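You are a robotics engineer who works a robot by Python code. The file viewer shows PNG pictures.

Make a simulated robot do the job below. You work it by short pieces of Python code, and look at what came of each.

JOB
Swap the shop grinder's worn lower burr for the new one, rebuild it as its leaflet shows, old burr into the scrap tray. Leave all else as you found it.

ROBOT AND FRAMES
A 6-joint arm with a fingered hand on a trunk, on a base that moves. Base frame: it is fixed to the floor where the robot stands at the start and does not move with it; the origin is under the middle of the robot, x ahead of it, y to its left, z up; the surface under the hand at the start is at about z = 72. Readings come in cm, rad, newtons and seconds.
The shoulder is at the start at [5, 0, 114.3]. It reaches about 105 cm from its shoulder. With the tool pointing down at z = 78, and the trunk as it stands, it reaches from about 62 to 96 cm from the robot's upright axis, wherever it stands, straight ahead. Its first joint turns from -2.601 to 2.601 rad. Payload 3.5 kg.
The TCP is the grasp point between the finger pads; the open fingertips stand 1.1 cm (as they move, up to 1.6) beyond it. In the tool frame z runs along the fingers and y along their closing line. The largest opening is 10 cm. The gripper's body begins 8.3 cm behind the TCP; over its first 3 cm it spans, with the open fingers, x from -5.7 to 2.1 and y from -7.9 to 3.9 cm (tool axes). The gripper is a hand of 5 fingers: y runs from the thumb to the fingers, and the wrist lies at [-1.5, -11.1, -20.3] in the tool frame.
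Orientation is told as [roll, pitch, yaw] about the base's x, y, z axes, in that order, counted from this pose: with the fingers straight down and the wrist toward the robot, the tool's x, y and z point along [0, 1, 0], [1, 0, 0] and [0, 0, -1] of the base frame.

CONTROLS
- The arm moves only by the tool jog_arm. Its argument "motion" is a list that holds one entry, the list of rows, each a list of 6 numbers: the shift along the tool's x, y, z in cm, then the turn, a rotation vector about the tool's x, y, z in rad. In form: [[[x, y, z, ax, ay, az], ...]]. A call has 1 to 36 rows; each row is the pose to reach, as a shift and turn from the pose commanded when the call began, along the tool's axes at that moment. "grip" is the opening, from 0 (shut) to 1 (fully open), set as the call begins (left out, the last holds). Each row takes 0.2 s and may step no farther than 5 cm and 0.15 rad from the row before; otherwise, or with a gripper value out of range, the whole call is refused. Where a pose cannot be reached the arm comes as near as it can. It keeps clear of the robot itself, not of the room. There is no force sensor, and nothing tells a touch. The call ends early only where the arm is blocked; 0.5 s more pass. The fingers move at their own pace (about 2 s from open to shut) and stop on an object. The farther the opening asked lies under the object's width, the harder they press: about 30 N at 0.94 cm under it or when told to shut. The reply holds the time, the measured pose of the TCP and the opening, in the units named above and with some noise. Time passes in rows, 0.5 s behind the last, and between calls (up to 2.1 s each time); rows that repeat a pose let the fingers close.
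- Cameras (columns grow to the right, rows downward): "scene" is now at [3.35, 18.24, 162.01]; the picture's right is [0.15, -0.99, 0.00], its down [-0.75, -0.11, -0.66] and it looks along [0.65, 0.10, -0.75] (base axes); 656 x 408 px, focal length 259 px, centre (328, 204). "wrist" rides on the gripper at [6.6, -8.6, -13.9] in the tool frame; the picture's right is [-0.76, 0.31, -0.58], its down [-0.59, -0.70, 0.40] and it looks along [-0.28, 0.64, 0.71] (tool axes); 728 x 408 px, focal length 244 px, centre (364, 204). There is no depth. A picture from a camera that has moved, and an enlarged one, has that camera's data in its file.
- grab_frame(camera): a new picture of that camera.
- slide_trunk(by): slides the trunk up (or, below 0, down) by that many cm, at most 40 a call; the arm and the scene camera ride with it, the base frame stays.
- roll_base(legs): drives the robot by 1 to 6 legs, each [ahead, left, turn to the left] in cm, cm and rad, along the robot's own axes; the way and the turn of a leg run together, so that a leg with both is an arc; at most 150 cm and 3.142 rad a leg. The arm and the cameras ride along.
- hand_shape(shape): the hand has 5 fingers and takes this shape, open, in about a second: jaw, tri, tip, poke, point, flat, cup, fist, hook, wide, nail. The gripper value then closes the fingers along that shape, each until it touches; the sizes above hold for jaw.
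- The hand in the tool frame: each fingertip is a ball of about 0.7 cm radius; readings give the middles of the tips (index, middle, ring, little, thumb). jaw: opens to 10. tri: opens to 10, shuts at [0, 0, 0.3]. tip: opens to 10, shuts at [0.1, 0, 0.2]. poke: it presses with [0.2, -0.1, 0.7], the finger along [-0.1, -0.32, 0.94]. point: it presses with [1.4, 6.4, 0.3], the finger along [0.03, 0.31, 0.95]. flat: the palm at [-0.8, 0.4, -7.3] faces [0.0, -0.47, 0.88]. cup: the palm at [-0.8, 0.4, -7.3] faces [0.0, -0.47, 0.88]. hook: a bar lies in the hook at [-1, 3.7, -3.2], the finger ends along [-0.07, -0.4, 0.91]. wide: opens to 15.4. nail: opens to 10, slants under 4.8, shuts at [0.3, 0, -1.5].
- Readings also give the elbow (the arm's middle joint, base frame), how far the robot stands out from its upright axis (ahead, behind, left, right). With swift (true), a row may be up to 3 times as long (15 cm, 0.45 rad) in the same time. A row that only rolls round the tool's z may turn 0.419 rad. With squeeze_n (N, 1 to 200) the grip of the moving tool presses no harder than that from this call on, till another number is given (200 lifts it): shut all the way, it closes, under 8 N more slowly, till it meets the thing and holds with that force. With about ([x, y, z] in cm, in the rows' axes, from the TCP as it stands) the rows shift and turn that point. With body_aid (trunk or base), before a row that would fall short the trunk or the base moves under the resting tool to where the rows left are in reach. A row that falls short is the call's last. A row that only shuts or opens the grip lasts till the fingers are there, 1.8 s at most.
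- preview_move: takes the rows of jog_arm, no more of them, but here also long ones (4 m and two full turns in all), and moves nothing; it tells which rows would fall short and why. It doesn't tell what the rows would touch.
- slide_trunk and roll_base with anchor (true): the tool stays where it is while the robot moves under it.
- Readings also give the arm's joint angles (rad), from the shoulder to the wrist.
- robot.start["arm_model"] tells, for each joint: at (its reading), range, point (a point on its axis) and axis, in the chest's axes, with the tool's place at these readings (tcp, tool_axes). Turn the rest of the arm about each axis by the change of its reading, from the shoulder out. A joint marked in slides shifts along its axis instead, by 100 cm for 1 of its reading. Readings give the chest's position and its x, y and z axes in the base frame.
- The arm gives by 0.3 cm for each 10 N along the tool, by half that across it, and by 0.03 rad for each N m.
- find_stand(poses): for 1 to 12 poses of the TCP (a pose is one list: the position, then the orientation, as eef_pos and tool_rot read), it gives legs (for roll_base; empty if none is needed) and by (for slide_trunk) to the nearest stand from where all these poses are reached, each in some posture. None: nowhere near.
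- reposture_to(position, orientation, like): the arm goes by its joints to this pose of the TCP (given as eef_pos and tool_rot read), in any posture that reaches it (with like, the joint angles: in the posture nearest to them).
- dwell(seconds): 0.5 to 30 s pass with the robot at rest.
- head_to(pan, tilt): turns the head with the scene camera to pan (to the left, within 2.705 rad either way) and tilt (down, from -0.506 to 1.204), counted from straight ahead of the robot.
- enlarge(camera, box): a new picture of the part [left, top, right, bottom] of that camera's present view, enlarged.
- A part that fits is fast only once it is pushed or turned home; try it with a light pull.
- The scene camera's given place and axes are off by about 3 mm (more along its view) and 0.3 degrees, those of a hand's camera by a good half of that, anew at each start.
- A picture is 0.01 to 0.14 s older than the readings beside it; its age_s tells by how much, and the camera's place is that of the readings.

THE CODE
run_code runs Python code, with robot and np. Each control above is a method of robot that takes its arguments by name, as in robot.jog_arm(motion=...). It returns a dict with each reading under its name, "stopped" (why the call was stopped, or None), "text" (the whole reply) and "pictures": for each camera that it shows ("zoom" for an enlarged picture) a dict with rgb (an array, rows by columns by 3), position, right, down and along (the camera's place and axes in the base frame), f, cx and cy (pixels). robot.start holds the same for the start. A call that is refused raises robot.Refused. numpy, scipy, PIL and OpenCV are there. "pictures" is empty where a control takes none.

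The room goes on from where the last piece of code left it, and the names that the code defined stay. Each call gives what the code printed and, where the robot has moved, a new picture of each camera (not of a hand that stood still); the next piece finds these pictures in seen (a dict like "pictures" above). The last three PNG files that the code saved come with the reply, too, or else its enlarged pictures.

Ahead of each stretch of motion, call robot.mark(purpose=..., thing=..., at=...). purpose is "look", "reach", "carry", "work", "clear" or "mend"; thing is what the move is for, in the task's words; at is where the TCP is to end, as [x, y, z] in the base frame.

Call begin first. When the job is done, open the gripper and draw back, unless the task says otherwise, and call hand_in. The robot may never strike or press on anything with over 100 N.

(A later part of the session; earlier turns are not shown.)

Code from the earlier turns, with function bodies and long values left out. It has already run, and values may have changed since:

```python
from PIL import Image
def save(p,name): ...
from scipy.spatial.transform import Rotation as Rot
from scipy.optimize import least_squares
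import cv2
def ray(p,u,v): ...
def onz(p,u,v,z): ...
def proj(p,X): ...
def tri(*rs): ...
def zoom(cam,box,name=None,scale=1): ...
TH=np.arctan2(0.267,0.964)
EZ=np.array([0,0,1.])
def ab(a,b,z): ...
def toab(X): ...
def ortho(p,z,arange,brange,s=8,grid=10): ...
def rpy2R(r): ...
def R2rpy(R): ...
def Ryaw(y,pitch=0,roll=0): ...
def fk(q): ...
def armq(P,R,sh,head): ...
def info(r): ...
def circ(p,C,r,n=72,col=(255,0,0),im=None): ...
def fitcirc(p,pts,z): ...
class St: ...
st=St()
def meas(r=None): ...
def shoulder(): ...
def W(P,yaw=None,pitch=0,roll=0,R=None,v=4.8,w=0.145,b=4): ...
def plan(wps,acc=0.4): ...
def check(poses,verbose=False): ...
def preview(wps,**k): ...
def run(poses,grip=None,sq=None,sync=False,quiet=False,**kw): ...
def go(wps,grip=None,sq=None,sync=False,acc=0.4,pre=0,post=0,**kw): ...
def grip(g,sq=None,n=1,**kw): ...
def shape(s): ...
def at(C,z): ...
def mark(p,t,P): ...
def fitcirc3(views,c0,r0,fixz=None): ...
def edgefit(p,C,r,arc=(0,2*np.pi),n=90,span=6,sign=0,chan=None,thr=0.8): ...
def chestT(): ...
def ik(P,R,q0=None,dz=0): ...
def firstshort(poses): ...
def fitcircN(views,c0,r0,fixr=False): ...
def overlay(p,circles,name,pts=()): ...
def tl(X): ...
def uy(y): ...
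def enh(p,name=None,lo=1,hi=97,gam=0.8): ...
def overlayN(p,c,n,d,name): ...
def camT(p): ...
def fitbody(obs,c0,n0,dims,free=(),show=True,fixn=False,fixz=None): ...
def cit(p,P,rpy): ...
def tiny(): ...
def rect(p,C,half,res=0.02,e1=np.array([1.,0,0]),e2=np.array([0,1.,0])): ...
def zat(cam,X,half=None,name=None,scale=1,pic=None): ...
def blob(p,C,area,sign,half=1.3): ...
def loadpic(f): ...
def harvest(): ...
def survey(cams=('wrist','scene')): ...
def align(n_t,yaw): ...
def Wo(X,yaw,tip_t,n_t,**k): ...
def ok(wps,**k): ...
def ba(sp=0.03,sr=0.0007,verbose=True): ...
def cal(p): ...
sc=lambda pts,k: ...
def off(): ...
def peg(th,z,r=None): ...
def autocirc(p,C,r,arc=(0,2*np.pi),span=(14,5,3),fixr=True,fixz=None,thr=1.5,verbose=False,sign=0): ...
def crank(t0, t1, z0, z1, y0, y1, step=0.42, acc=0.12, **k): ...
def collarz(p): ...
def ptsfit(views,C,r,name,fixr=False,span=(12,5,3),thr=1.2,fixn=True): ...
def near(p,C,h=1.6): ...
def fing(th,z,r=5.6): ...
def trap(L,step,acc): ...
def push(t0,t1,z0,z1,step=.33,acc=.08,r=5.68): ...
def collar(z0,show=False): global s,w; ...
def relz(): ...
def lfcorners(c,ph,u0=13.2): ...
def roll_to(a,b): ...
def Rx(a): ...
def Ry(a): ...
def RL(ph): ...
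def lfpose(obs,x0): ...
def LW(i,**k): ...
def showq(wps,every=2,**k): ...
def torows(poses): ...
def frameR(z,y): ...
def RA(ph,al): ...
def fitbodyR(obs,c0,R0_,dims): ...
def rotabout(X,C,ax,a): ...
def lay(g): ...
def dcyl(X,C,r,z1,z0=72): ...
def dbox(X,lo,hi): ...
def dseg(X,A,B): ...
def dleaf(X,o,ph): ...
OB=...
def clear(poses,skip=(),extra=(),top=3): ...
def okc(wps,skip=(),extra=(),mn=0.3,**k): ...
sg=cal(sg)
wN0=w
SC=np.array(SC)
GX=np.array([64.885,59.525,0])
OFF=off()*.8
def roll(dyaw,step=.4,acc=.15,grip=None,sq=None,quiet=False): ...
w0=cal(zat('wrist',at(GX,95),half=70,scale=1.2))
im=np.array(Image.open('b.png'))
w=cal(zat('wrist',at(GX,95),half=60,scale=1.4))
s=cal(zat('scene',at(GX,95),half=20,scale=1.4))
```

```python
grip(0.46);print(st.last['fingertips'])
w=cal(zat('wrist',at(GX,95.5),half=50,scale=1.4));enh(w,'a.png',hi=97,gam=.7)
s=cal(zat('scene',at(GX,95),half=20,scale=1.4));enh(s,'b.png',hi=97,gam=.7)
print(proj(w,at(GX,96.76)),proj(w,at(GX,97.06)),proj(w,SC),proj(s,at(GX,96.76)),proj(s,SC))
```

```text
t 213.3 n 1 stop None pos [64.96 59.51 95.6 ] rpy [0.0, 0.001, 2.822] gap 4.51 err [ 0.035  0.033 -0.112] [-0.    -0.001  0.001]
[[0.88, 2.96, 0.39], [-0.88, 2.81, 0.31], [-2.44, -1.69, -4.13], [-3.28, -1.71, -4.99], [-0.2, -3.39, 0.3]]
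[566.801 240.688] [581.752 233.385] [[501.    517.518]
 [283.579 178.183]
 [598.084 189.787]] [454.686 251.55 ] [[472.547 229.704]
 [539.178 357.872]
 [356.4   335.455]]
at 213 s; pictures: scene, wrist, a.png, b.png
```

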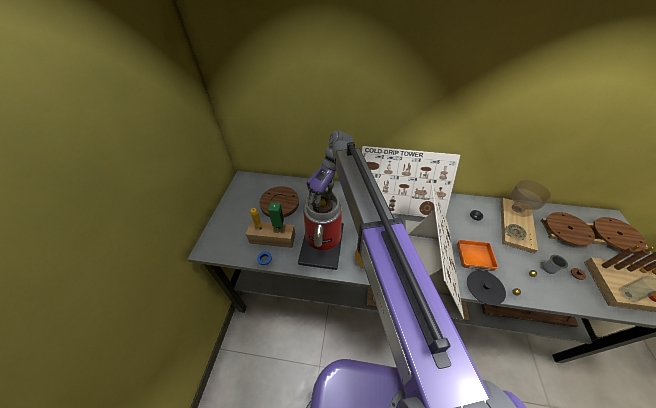

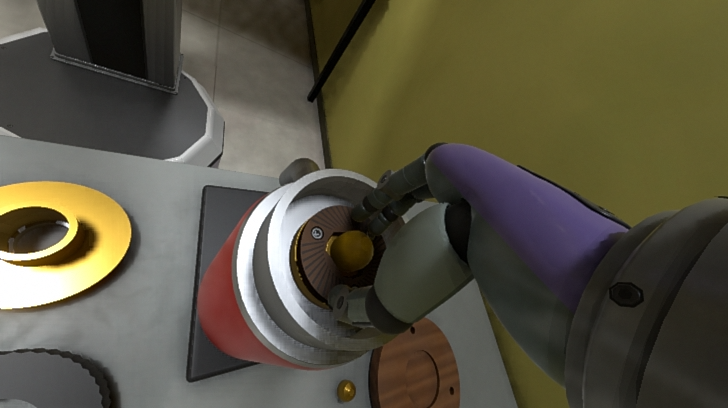

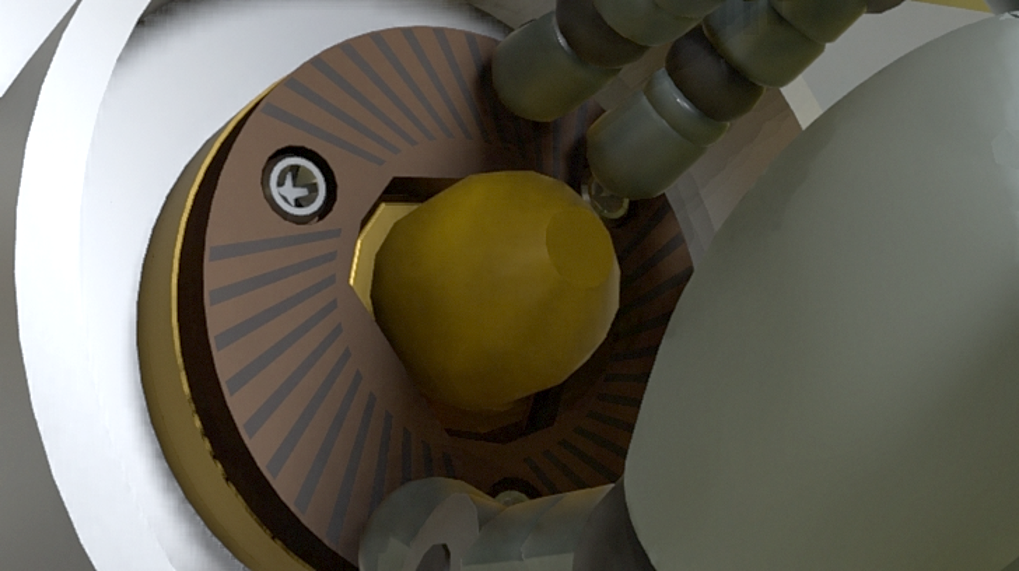

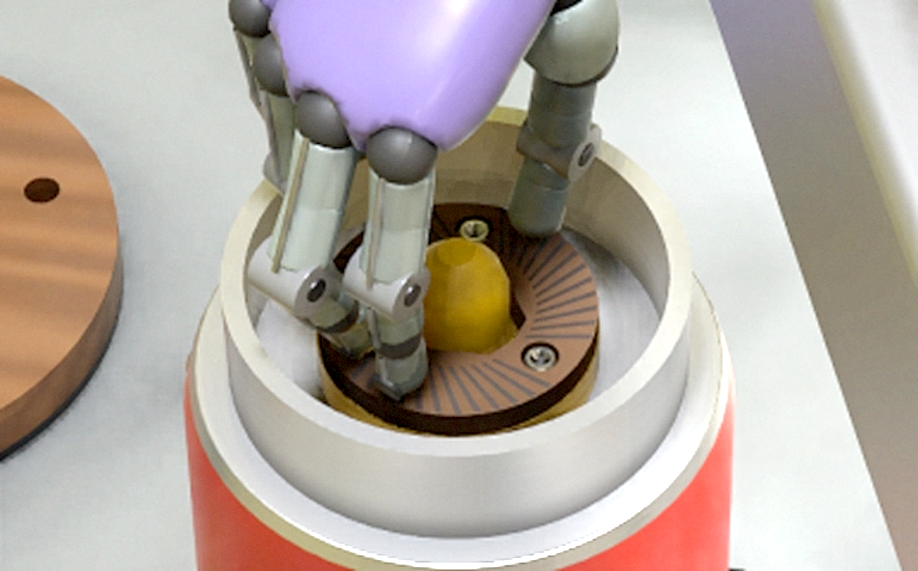

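```python
grip(0,sq=14,n=2);print(st.last['fingertips'])
w0=cal(zat('wrist',at(GX,95.5),half=34,scale=1.2));enh(w0,'a.png',hi=97,gam=.7)
roll(-0.65,step=.15,acc=.06)
w=cal(zat('wrist',at(GX,95.5),half=34,scale=1.2));enh(w,'b.png',hi=97,gam=.7)
```

```text
t 214.2 n 2 stop None pos [64.92 59.48 95.64] rpy [0.002, 0.0, 2.821] gap 3.71 err [-0.005  0.003 -0.072] [-0.002  0.001  0.   ]
[[0.91, 1.79, 0.35], [-0.93, 2.29, 0.43], [-2.4, -1.7, -4.01], [-3.31, -1.56, -4.88], [0.03, -3.2, 0.31]]
t 216.1 n 7 stop None pos [64.63 59.56 95.87] rpy [0.003, 0.003, 2.175] gap 1.99 err [-0.295  0.083  0.158] [-0.004  0.001  0.004] [[0.87, 1.04, 0.26], [-0.88, 1.4, 0.29], [-0.02, -2.01, 0.06]]
at 216 s; pictures: scene, wrist, a.png, b.png
```

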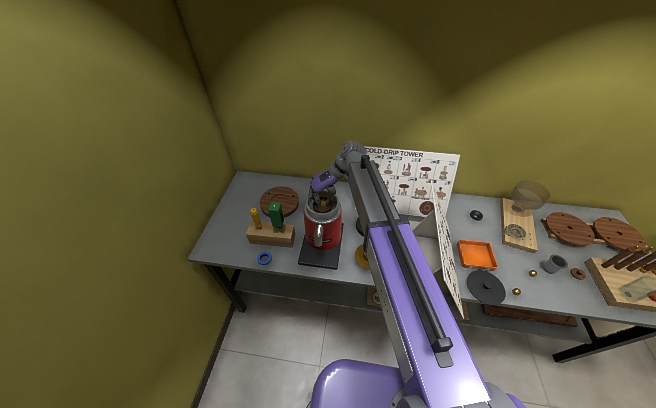

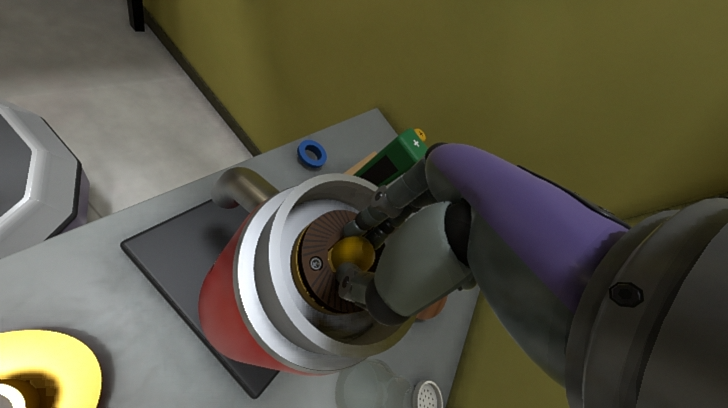

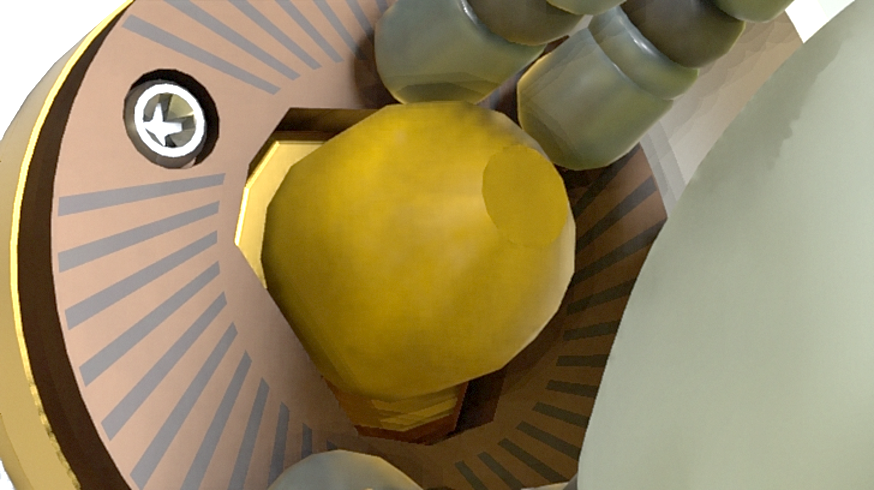

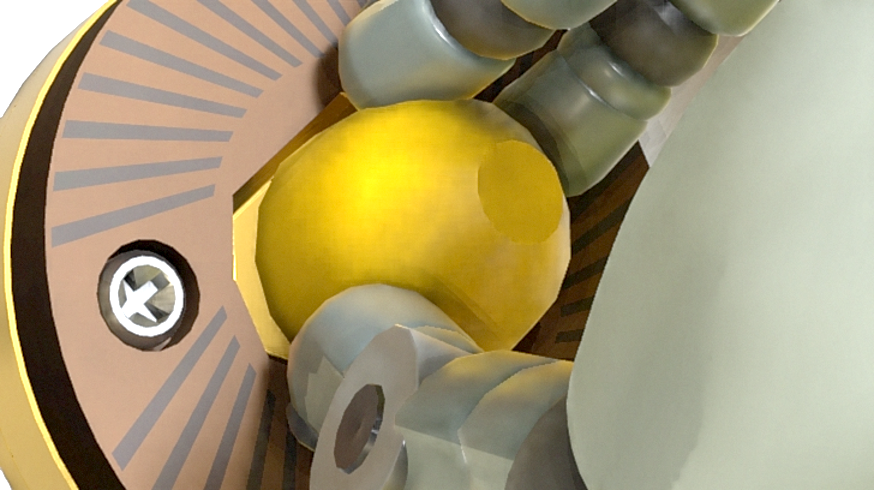

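```python
roll(-1.3,step=.25,acc=.1)
w=cal(zat('wrist',at(GX,95.5),half=34,scale=1.2));enh(w,'b.png',hi=97,gam=.7)
print(proj(w,at(GX,96.76)),proj(w,at(GX,97.06)),proj(w,SC))
```

```text
t 218.2 n 8 stop None pos [64.38 60.2  95.8 ] rpy [0.005, -0.006, 0.877] gap 0.87 err [-0.545  0.723  0.088] [ 0.008 -0.     0.006] [[0.8, 0.22, 0.03], [-0.76, 1.55, 0.49], [0.54, -1.08, -0.04]]
[511.051 191.585] [530.361 183.218] [[555.513 147.632]
 [392.879 538.288]
 [178.298  80.811]]
at 218 s; pictures: scene, wrist, b.png
```

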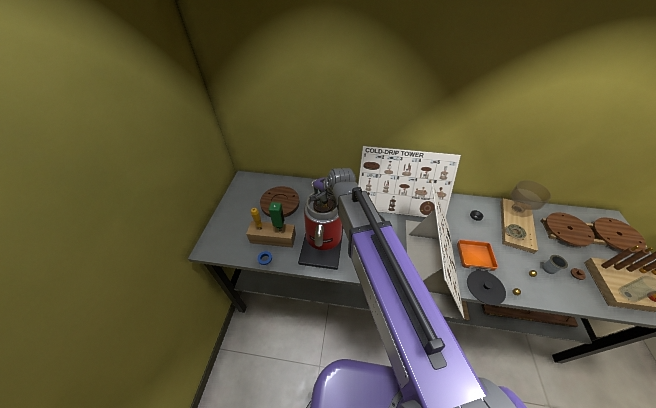

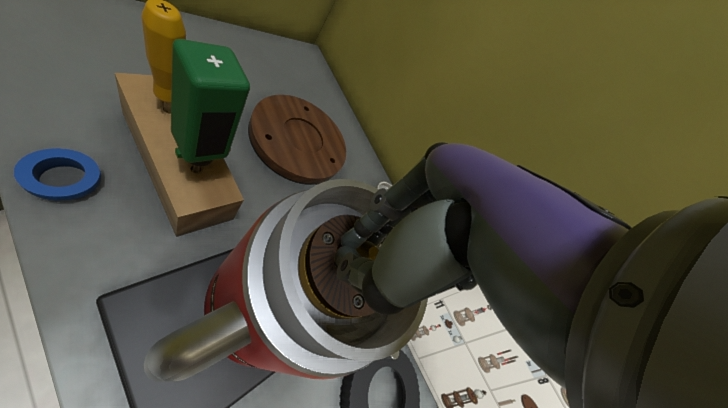

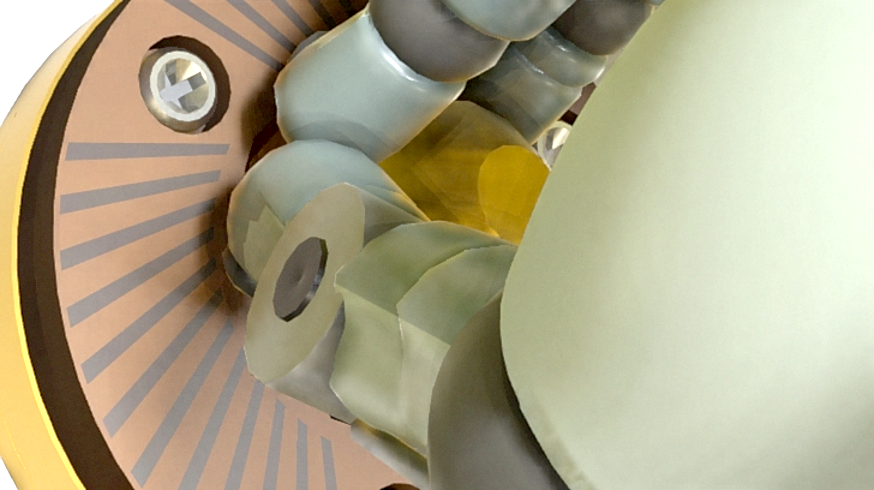

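```python
grip(0.46);print(st.last['fingertips'])
w=cal(zat('wrist',at(GX,95.5),half=34,scale=1.2))
def phase(p,name=None):
    C,r,n_,e=autocirc(p,at(GX,96.76),0.5,fixr=False,fixz=96.76,span=(14,6,4),thr=.15)
    pts=edgefit(p,C,r,n=240,span=4,thr=.1);X=np.array([onz(p,u,v,96.76)[:2]-C[:2] for u,v in pts]);a=np.arctan2(X[:,1],X[:,0]);rr=np.linalg.norm(X,axis=1)-r
    k=np.abs(rr)<.04;a,rr=a[k],rr[k]
    print(name,C,'r %.3f'%r,k.sum(),[(m,round(float(abs(np.mean(rr*np.exp(1j*m*a)))*2e3),1),round(float(np.angle(np.mean(rr*np.exp(1j*m*a)))/m),3)) for m in (10,12,14,16)])
    return rect(p,C,1.9,res=.008)[0]
ims=[phase(w0,'before CW'),phase(w,'after CW'),phase(wN0,'start')]
enh(dict(rgb=np.hstack(ims)),'a.png',hi=99,gam=.8);
```

```text
t 220.0 n 1 stop None pos [65.04 59.47 95.7 ] rpy [-0.001, -0.001, 0.871] gap 5.14 err [ 0.115 -0.007 -0.012] [ 0.    -0.001  0.   ]
[[0.91, 3.25, 0.42], [-0.92, 3.12, 0.34], [-2.37, -1.66, -4.05], [-3.3, -1.61, -5.02], [0.0, -3.12, 0.37]]
before CW [64.821 59.559 96.76 ] r 0.567 193 [(10, 0.8, 0.01), (12, 3.4, -0.066), (14, 1.0, -0.115), (16, 3.7, -0.038)]
after CW [64.852 59.384 96.76 ] r 0.536 189 [(10, 2.9, -0.003), (12, 3.8, -0.001), (14, 2.0, -0.174), (16, 4.7, -0.03)]
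start [64.803 59.461 96.76 ] r 0.582 135 [(10, 4.1, -0.031), (12, 2.9, 0.102), (14, 2.8, -0.22), (16, 4.5, 0.145)]
at 220 s; pictures: scene, wrist, a.png
```

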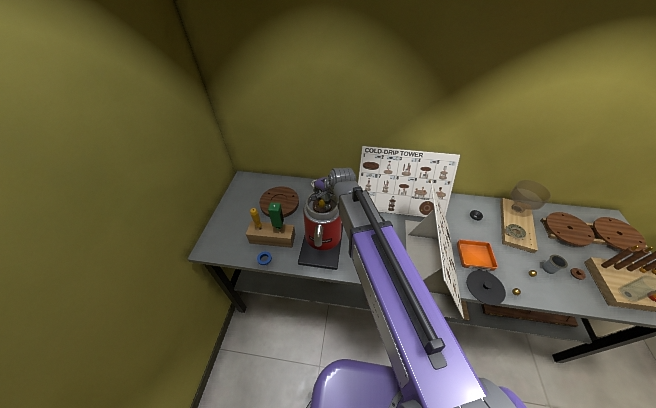

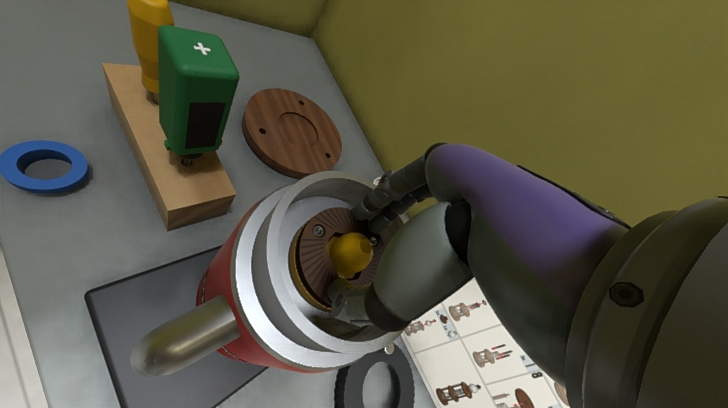

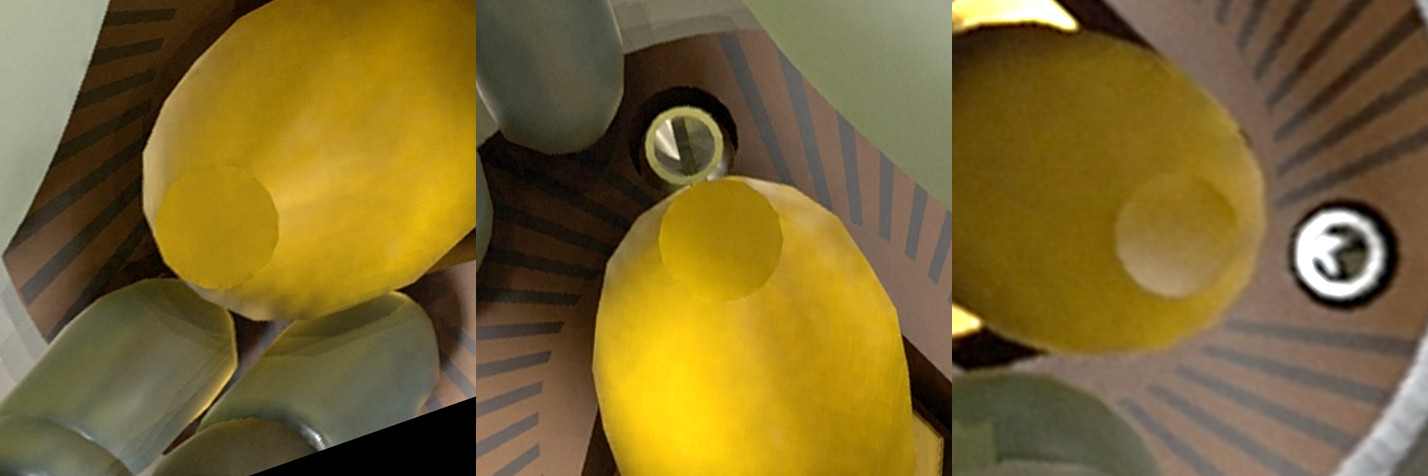

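```python
from scipy.ndimage import map_coordinates
def phase2(im,c,r0=61):
    g=cv2.GaussianBlur(im.astype(np.float32),(0,0),1.0);c=np.array(c,float)
    for it,sp in enumerate((5,3,3)):
        t=np.linspace(0,2*np.pi,360,endpoint=False);s_=np.arange(-sp-1,sp+1.01,.2);rr=[];ww=[]
        for a in t:
            xy=c+np.outer(r0+s_,[np.cos(a),np.sin(a)]);pr=np.stack([map_coordinates(g[...,k],[xy[:,1],xy[:,0]],order=3,prefilter=False) for k in range(3)],-1)
            m=np.linalg.norm(np.gradient(pr,axis=0),axis=1)[5:-5];k=np.argmax(m);rr.append(s_[5:-5][k]);ww.append(min(m[k],.3)*(0<k<len(m)-1))
        rr=np.array(rr);ww=np.array(ww);A=np.stack([np.ones(360),np.cos(t),np.sin(t),np.cos(2*t),np.sin(2*t)],1);x=np.linalg.lstsq(A*ww[:,None],rr*ww,rcond=None)[0];r0+=x[0];c+=x[1:3];e=rr-A@x
    return [(m,round(float(abs(np.sum(ww*e*np.exp(1j*m*t))/ww.sum())*2),2),round(float(np.angle(np.sum(ww*e*np.exp(1j*m*t)))/m),3)) for m in (12,14,16,18)]
for im,c in zip(ims,[(217,227),(244,239),(226,235)]): print(phase2(im,c))
```

```text
[(12, 0.18, -0.103), (14, 0.21, 0.223), (16, 0.44, -0.195), (18, 0.26, -0.117)]
[(12, 0.13, 0.104), (14, 0.22, -0.045), (16, 0.27, 0.052), (18, 0.3, -0.065)]
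[(12, 0.2, -0.177), (14, 0.17, -0.043), (16, 0.49, 0.112), (18, 0.23, 0.129)]
at 220 s; pictures: none, as the robot has not moved
```

```python
def nutz(p,cpx,Cr):
    X=np.array(Cr)+np.array([1.9-cpx[1]*.008,1.9-cpx[0]*.008,0]);uv=proj(p,X)
    C=at(GX,94.55)
    for sp in (10,5,3):
        pts=edgefit(p,C,3.75,(0,2*np.pi),n=160,span=sp,thr=.8)
        s_=least_squares(lambda x:[np.linalg.norm(onz(p,u,v,x[2])[:2]-x[:2])-3.75 for u,v in pts]+[(x[2]-94.55)*.05],C,loss='cauchy',f_scale=.01);C=s_.x
    T,e=tri(ray(p,*uv),(C,EZ));print('burr',C,len(pts),(np.abs(s_.fun)<.02).sum(),'nut over burr %.3f'%(T[2]-C[2]),np.round(e,3))
nutz(w0,(217,227),[64.821,59.559,96.76]);nutz(w,(244,239),[64.852,59.384,96.76]);nutz(wN0,(226,235),[64.803,59.461,96.76])
s=cal(zat('scene',at(GX,95),half=20,scale=1.4));enh(s,'b.png',hi=97,gam=.7);print(proj(s,at(GX,96.76)),proj(s,SC))
```

```text
burr [64.955 59.566 94.468] 19 14 nut over burr 2.480 [0.025 0.025]
burr [64.83  59.328 94.604] 51 48 nut over burr 2.170 [0.001 0.001]
burr [64.821 59.534 94.53 ] 138 130 nut over burr 2.201 [0.002 0.002]
[454.669 251.465] [[472.537 229.745]
 [539.129 357.679]
 [356.498 335.353]]
at 220 s; pictures: b.png
```

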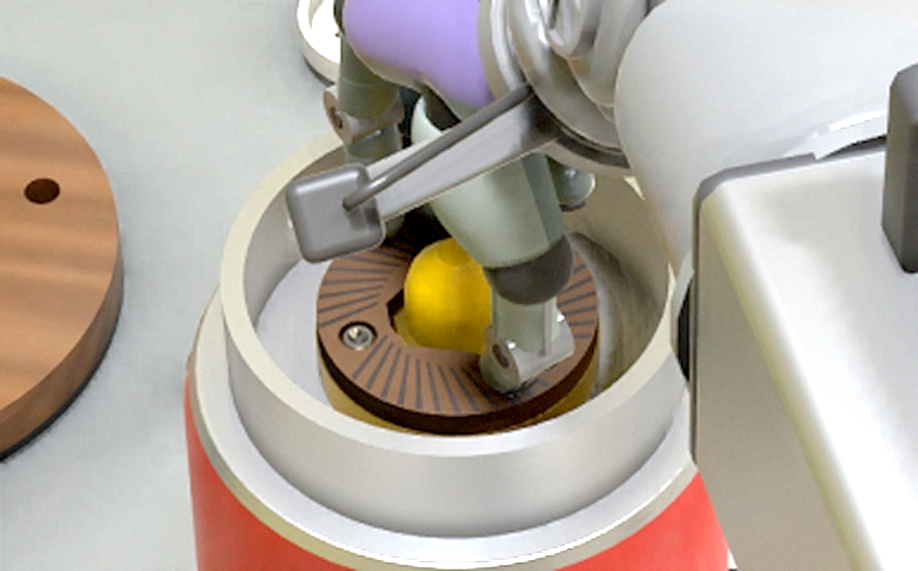

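```python
def tips(): f=st.last['fingertips'];print('   tips',f[0],f[1],f[4],'gap',st.last['finger_gap'])
st.P=st.P.copy()
go(W(st.P+[-0.08,0.05,0.0],v=.5),grip=0,sq=22,post=5);tips()
go(W(st.P+[0,0,0.7],v=.2));tips()
w=cal(zat('wrist',at(GX,95.5),half=45,scale=1.2));enh(w,'b.png',hi=97,gam=.7)
print(proj(w,at(GX,96.76)),proj(w,at(GX,97.46)),proj(w,SC))
```

```text
t 221.7 n 6 stop None pos [64.76 59.47 95.71] rpy [-0.001, -0.001, 0.871] gap 2.38 err [-0.085 -0.057 -0.002] [ 0.    -0.001  0.   ]
   tips [0.74, 1.72, 0.3] [-0.97, 1.66, 0.13] [0.1, -1.67, 0.15] gap 2.38
t 223.0 n 5 stop None pos [64.84 59.56 96.19] rpy [-0.004, 0.001, 0.873] gap 2.22 err [-0.005  0.033 -0.222] [-0.003 -0.002  0.002]
   tips [0.85, 1.6, 0.33] [-0.82, 1.61, 0.21] [0.1, -1.67, 0.15] gap 2.22
[489.689 203.541] [522.531 187.755] [[531.364 176.561]
 [401.496 462.203]
 [243.234 122.041]]
at 223 s; pictures: scene, wrist, b.png
```

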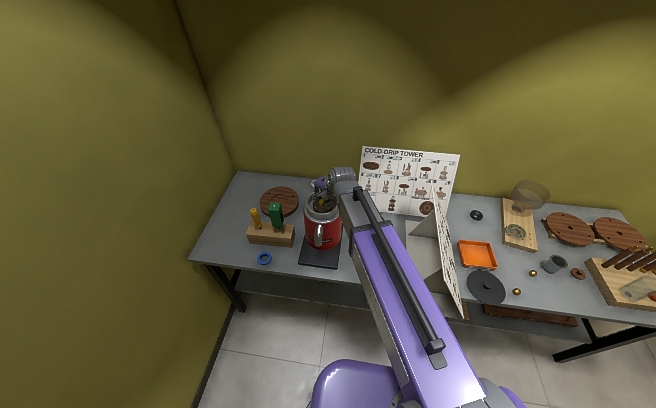

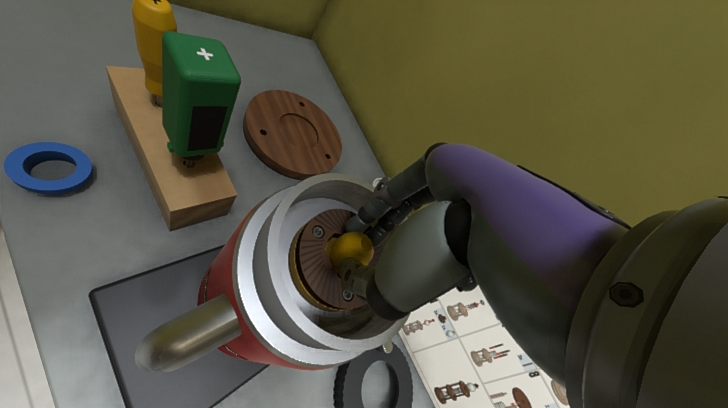

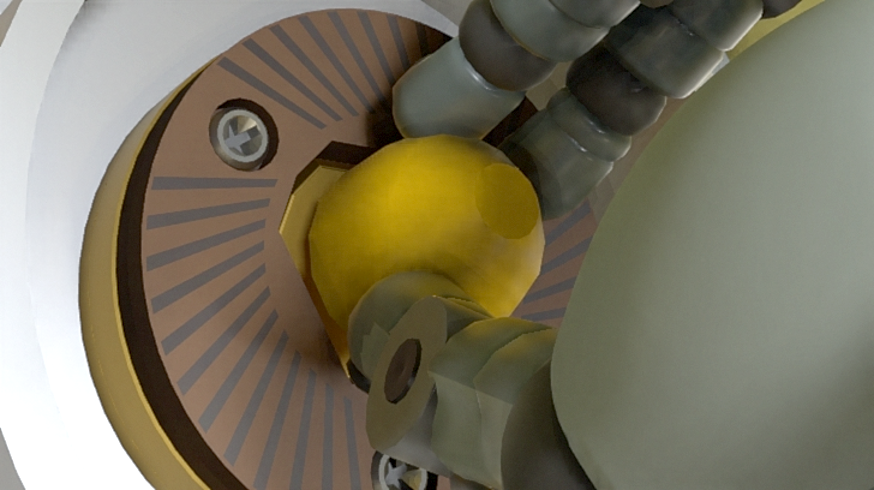

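```python
print(st.P,R2rpy(st.R));print(st.last['text'])
pw=robot.grab_frame(camera='wrist')['pictures']['wrist'];save(pw,'w.png')
z1=zat('wrist',at(GX,96.3),half=60,name='a.png',scale=1.3)
z2=zat('scene',at(GX,96.3),half=34,name='b.png',scale=1.5)
```

```text
[64.845 59.527 96.412] [0.    0.    0.871]
t: 223.0
eef_pos: [64.84, 59.56, 96.19]
tool_rot: [-0.004, 0.001, 0.873]
finger_gap: 2.22
shape: tri
fingertips: [[0.85, 1.6, 0.33], [-0.82, 1.61, 0.21], [-2.28, -1.96, -5.53], [-3.15, -1.73, -6.28], [0.1, -1.67, 0.15]]
joint angles: [-0.4, 1.501, 0.0, 0.098, 0.155, -0.871, -0.265]
elbow: [50.82, 44.01, 117.44]
joints allow a turn about the tool's z of: [2.443, -2.094]
trunk travel left (down, up): [-70.1, 0.9]
robot x, y, heading: [8.63, 12.78, 0.267]
stands out: [72.0, 32.4, 34.0, 31.0]
chest position: [8.73, 12.95, 120.71]
chest axes: [[0.9637, 0.2668, -0.0006], [-0.2668, 0.9637, -0.001], [0.0003, 0.0011, 1.0]]
head pan, tilt: [0.152, 0.853]
at 223 s; pictures: w.png, a.png, b.png
```

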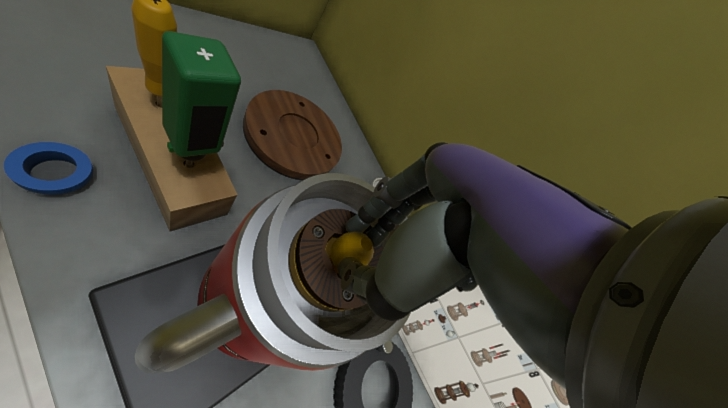

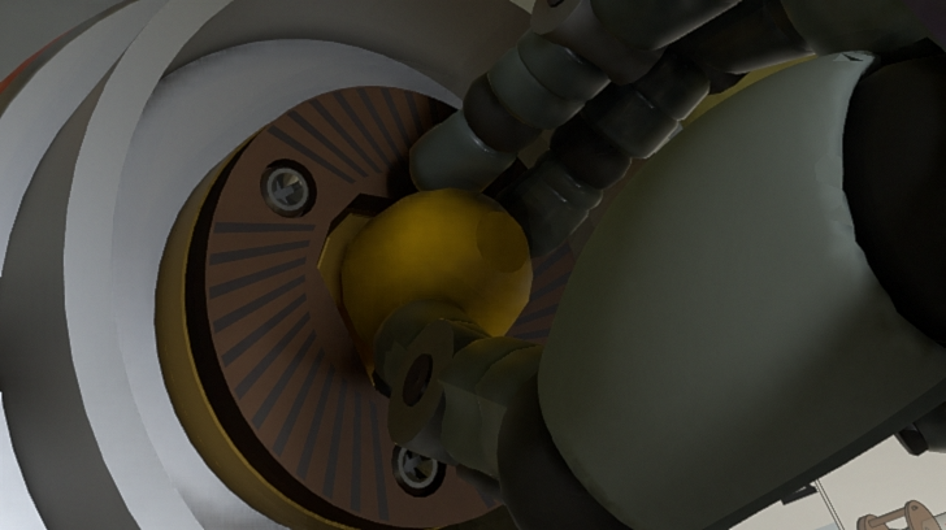

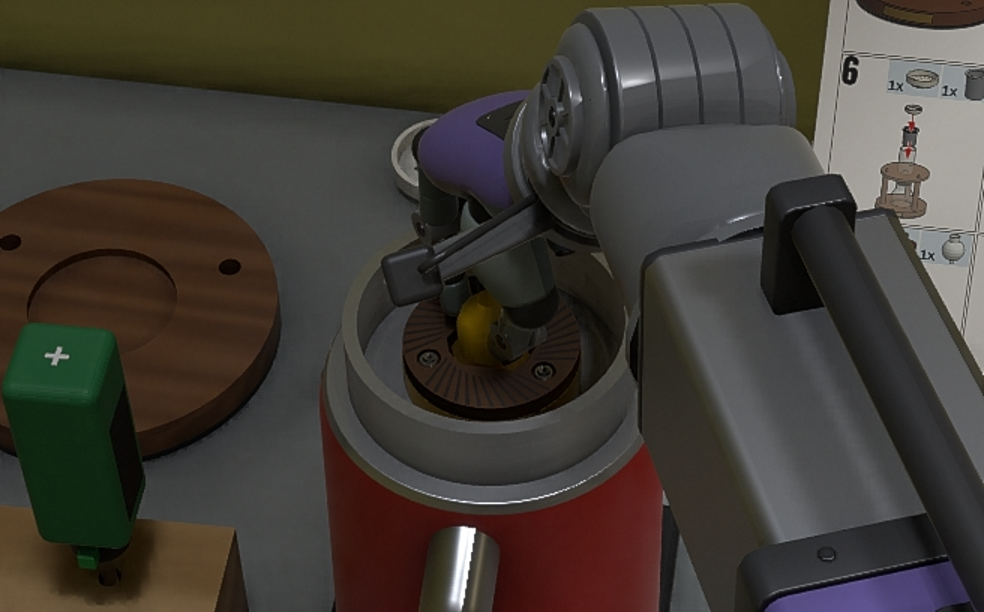

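```python
T=st.P+[0,0,0.8];mark('work','cap nut',T)
go(W(T,v=0.3));tips()
z1=cal(zat('wrist',at(GX,96.3),half=60,name='a.png',scale=1.3))
z2=cal(zat('scene',at(GX,96.3),half=20,name='b.png',scale=1.3))
for z in (z1,z2):
    print(proj(z,[at(GX,96.76),at(GX,97.76)]),proj(z,[at(s,94.56) for s in SC]))
```

```text
t 224.1 n 4 stop None pos [64.77 59.63 97.16] rpy [-0.004, 0.001, 0.873] gap 2.22 err [-0.075  0.103 -0.052] [-0.003 -0.002  0.002]
   tips [0.85, 1.65, 0.33] [-0.8, 1.7, 0.16] [0.16, -1.5, 0.05] gap 2.22
[[487.33  245.56 ]
 [523.12  228.963]] [[525.613 219.42 ]
 [418.526 447.407]
 [295.433 180.449]]
[[422.076 263.946]
 [421.533 239.907]] [[438.647 243.553]
 [500.496 362.737]
 [330.901 342.152]]
at 224 s; pictures: scene, wrist, a.png, b.png
```

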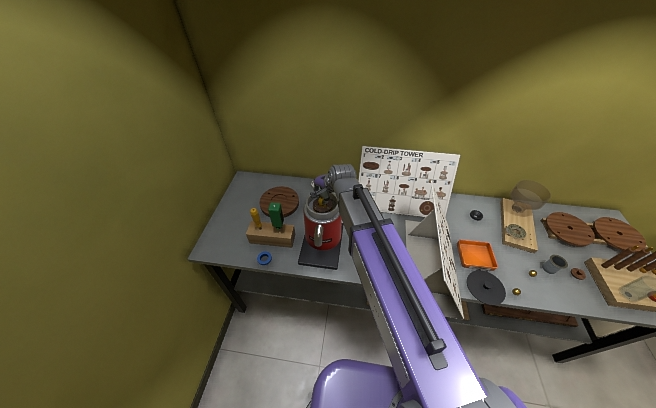

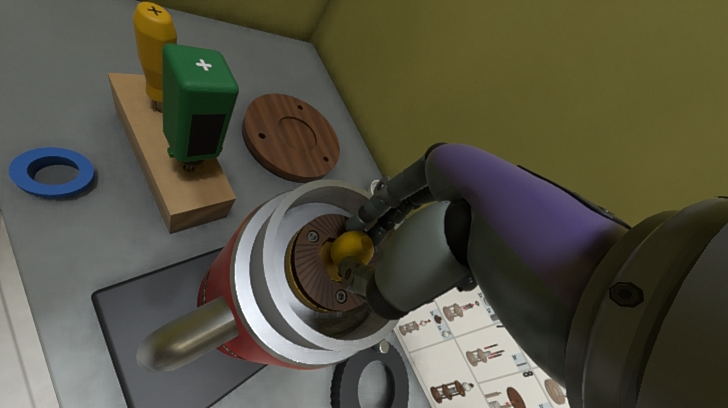

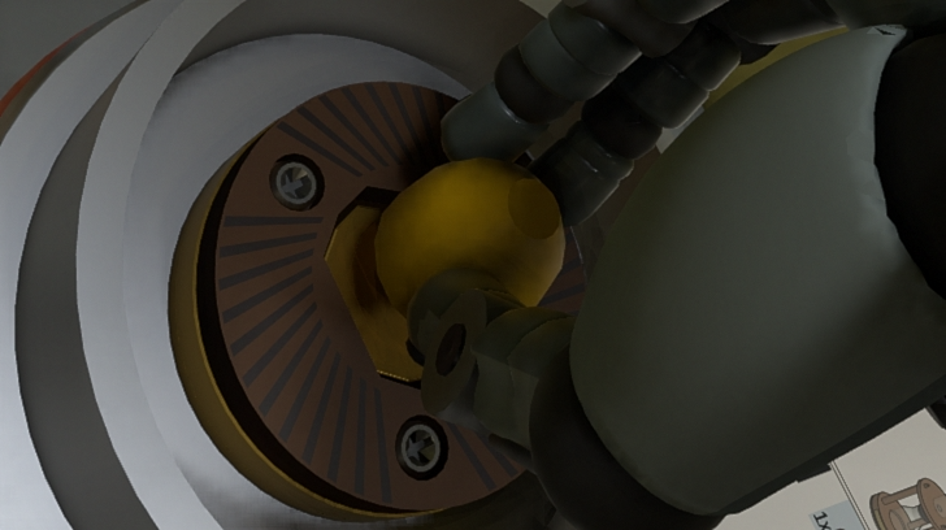

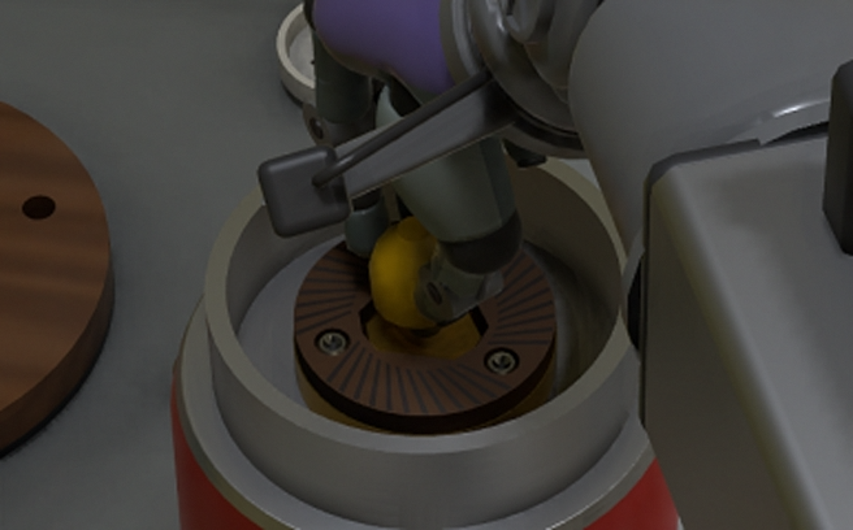

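```python
z1=zat('wrist',[56.58,75.79,83],half=34,scale=1.5);enh(z1,'a.png')
z2=zat('scene',[56.58,75.79,83],half=12,scale=1.3);enh(z2,'b.png')
z3=zat('wrist',[55.58,78.79,88],half=95,scale=1.5);enh(z3,'c.png')
```

```text
at 224 s; pictures: a.png, b.png, c.png
```

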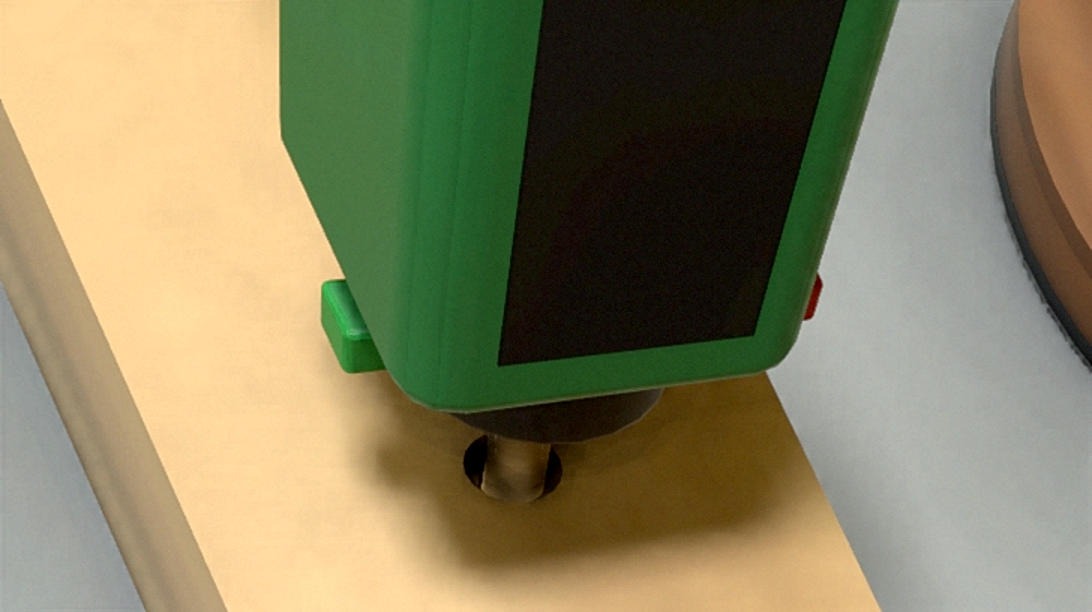

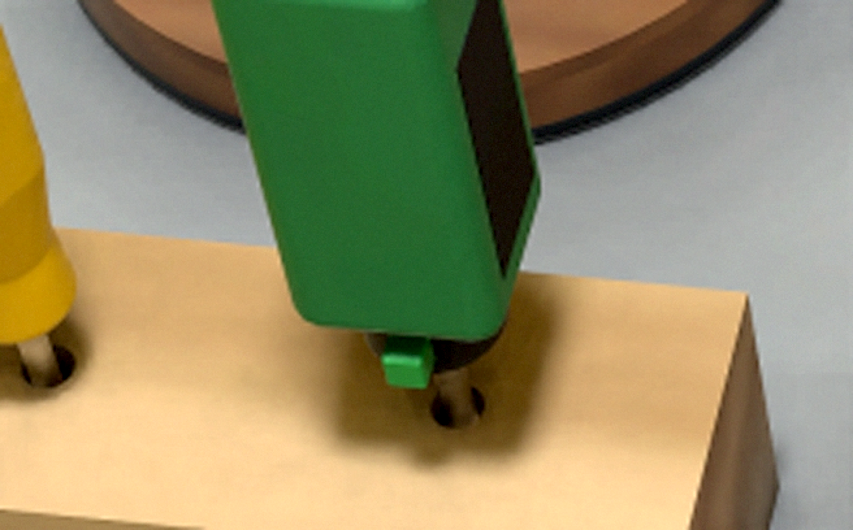

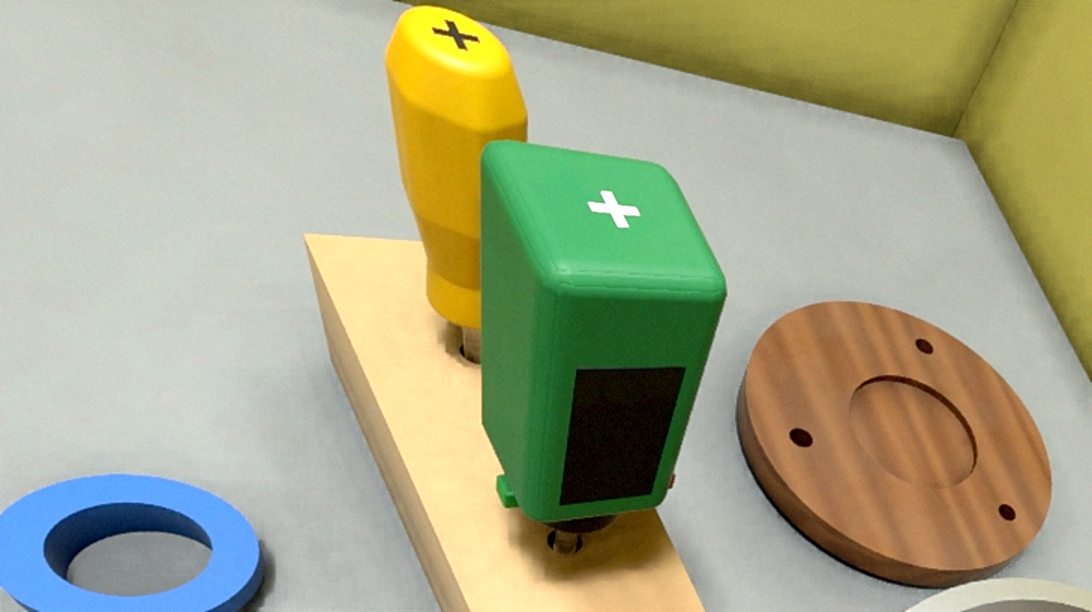

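```python
c1,c2,c3=cal(z1),cal(z2),cal(z3)
def T2(a,b,n=''):
    X,e=tri(ray(a[0],*a[1:]),ray(b[0],*b[1:]));print(n,np.round(X,2),'ab',np.round(toab(X),2),np.round(e,2));return X
H=T2((c1,513,467),(c2,457,405),'hole')
g1=T2((c1,345,372),(c2,429,388),'green bottom near')
g2=T2((c1,323,284),(c2,384,360),'green top far')
g3=T2((c1,341,337),(c2,430,363),'green top near')
# red tab in plane b = b of green near side
def onb(p,u,v,b):
    o,d=ray(p,u,v);n=np.array([-np.sin(TH),np.cos(TH),0]);X=o+d*((ab(0,b,0)-o)@n)/(d@n);return X
def ona(p,u,v,a):
    o,d=ray(p,u,v);n=np.array([np.cos(TH),np.sin(TH),0]);X=o+d*((ab(a,0,0)-o)@n)/(d@n);return X
bb=toab(g1)[1]
for uv in [(822,287),(814,317),(818,274)]: print('red',np.round(toab(onb(c1,*uv,bb)),2))
p1=T2((c1,499,365),(c2,502,279),'pad bottom front')
p2=T2((c1,755,335),(c2,535,175),'pad bottom back')
z4=zat('scene',[56.58,75.79,88],half=26,scale=1.5);enh(z4,'b.png');c4=cal(z4)
tiny()
```

```text
hole [56.49 75.51 79.07] ab [74.6  57.69 79.07] [0. 0.]
green bottom near [54.66 74.51 82.62] ab [72.57 57.21 82.62] [0.05 0.05]
green top far [54.47 75.26 83.33] ab [72.58 57.99 83.33] [0.02 0.02]
green top near [54.61 74.3  83.66] ab [72.46 57.03 83.66] [0.07 0.07]
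red [77.59 57.21 83.69]
red [77.6  57.21 82.98]
red [77.49 57.21 84.  ]
pad bottom front [55.97 73.21 85.23] ab [73.48 55.62 85.23] [0.01 0.01]
pad bottom back [58.45 73.97 85.2 ] ab [76.07 55.68 85.2 ] [0.03 0.03]
at 224 s; pictures: b.png, t.png
```

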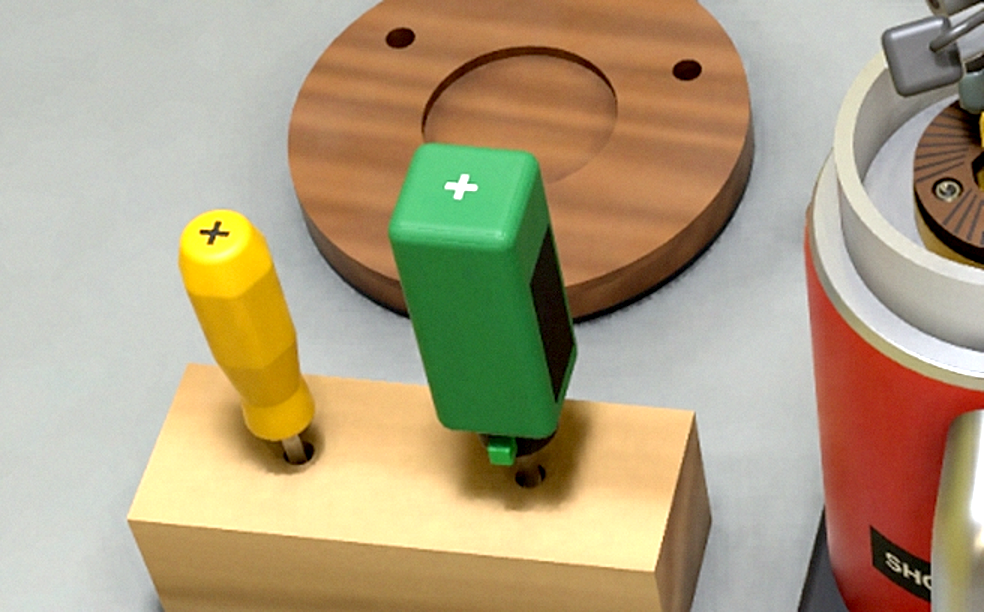

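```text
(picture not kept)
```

```python
NUT_PLACE=ab(64.5,54,0)
P0=st.P.copy()
wps=[W(P0+[0,0,4.2],v=1.2,b=2),W(ab(68,50,102),b=5),W(at(NUT_PLACE,92),b=6),W(at(NUT_PLACE,76.5),v=4)]
print(okc(wps,skip=('grinder','housing')));print([o if isinstance(o,str) else o[0] for o in OB] if isinstance(OB,list) else list(OB))
showq(wps);tiny()
```

```text
clear: [(('little', 'block'), 2.8, 15), (('tips', 'table'), 3.2, 15), (('tips', 'body'), 3.3, 1)]
True
['body', 'plate', 'spout', 'block', 'green', 'yellow', 'leafF', 'leafR', 'hopper', 'wall', 'table', 'cup', 'flask']
1 [78.4 40.1 98. ] wrist [ 70.1  32.5 118.3] [ 0.1   0.16 -0.9  -0.26]
3 [ 78.3  40.1 100.3] wrist [ 70.   32.6 120.6] [ 0.1   0.15 -0.94 -0.25]
5 [ 76.3  42.1 101.5] wrist [ 68.   34.5 121.8] [ 0.09  0.12 -0.95 -0.19]
7 [ 70.2  47.9 101.7] wrist [ 61.9  40.4 122. ] [ 0.06  0.01 -0.95 -0.01]
9 [65.8 52.5 95.7] wrist [ 57.5  45.  116. ] [ 0.06 -0.09 -0.84  0.14]
11 [64.5 54.  87.6] wrist [ 56.2  46.5 107.9] [ 0.07 -0.13 -0.7   0.22]
13 [64.5 54.  80. ] wrist [ 56.2  46.5 100.3] [ 0.09 -0.16 -0.57  0.25]
15 [64.5 54.  76.5] wrist [56.2 46.5 96.8] [ 0.11 -0.18 -0.52  0.27]
at 224 s; pictures: scene, wrist, t.png
```

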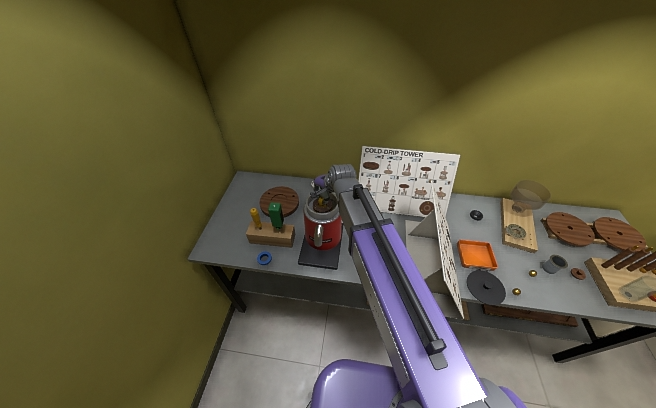

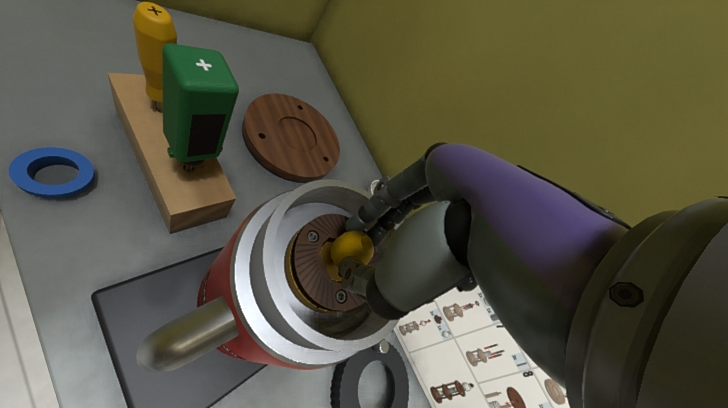

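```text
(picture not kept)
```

```python
mark('carry','cap nut',at(NUT_PLACE,74.2))
go(wps,sq=15);tips()
P,R=meas()
z1=cal(zat('wrist',P,half=40,name='a.png',scale=1.3))
z2=cal(zat('scene',P+[0,0,-1],half=10,name='b.png',scale=1.3))
z3=cal(zat('scene',at(GX,95),half=14,name='c.png',scale=1.5))
```

```text
t 227.4 n 15 stop None pos [47.72 69.34 76.3 ] rpy [-0.004, 0.0, 0.873] gap 2.51 err [-0.026  0.083 -0.2  ] [-0.003 -0.003  0.002]
   tips [0.79, 1.89, 0.31] [-1.04, 1.66, 0.27] [0.08, -1.45, 0.06] gap 2.51
at 227 s; pictures: scene, wrist, a.png, b.png, c.png
```

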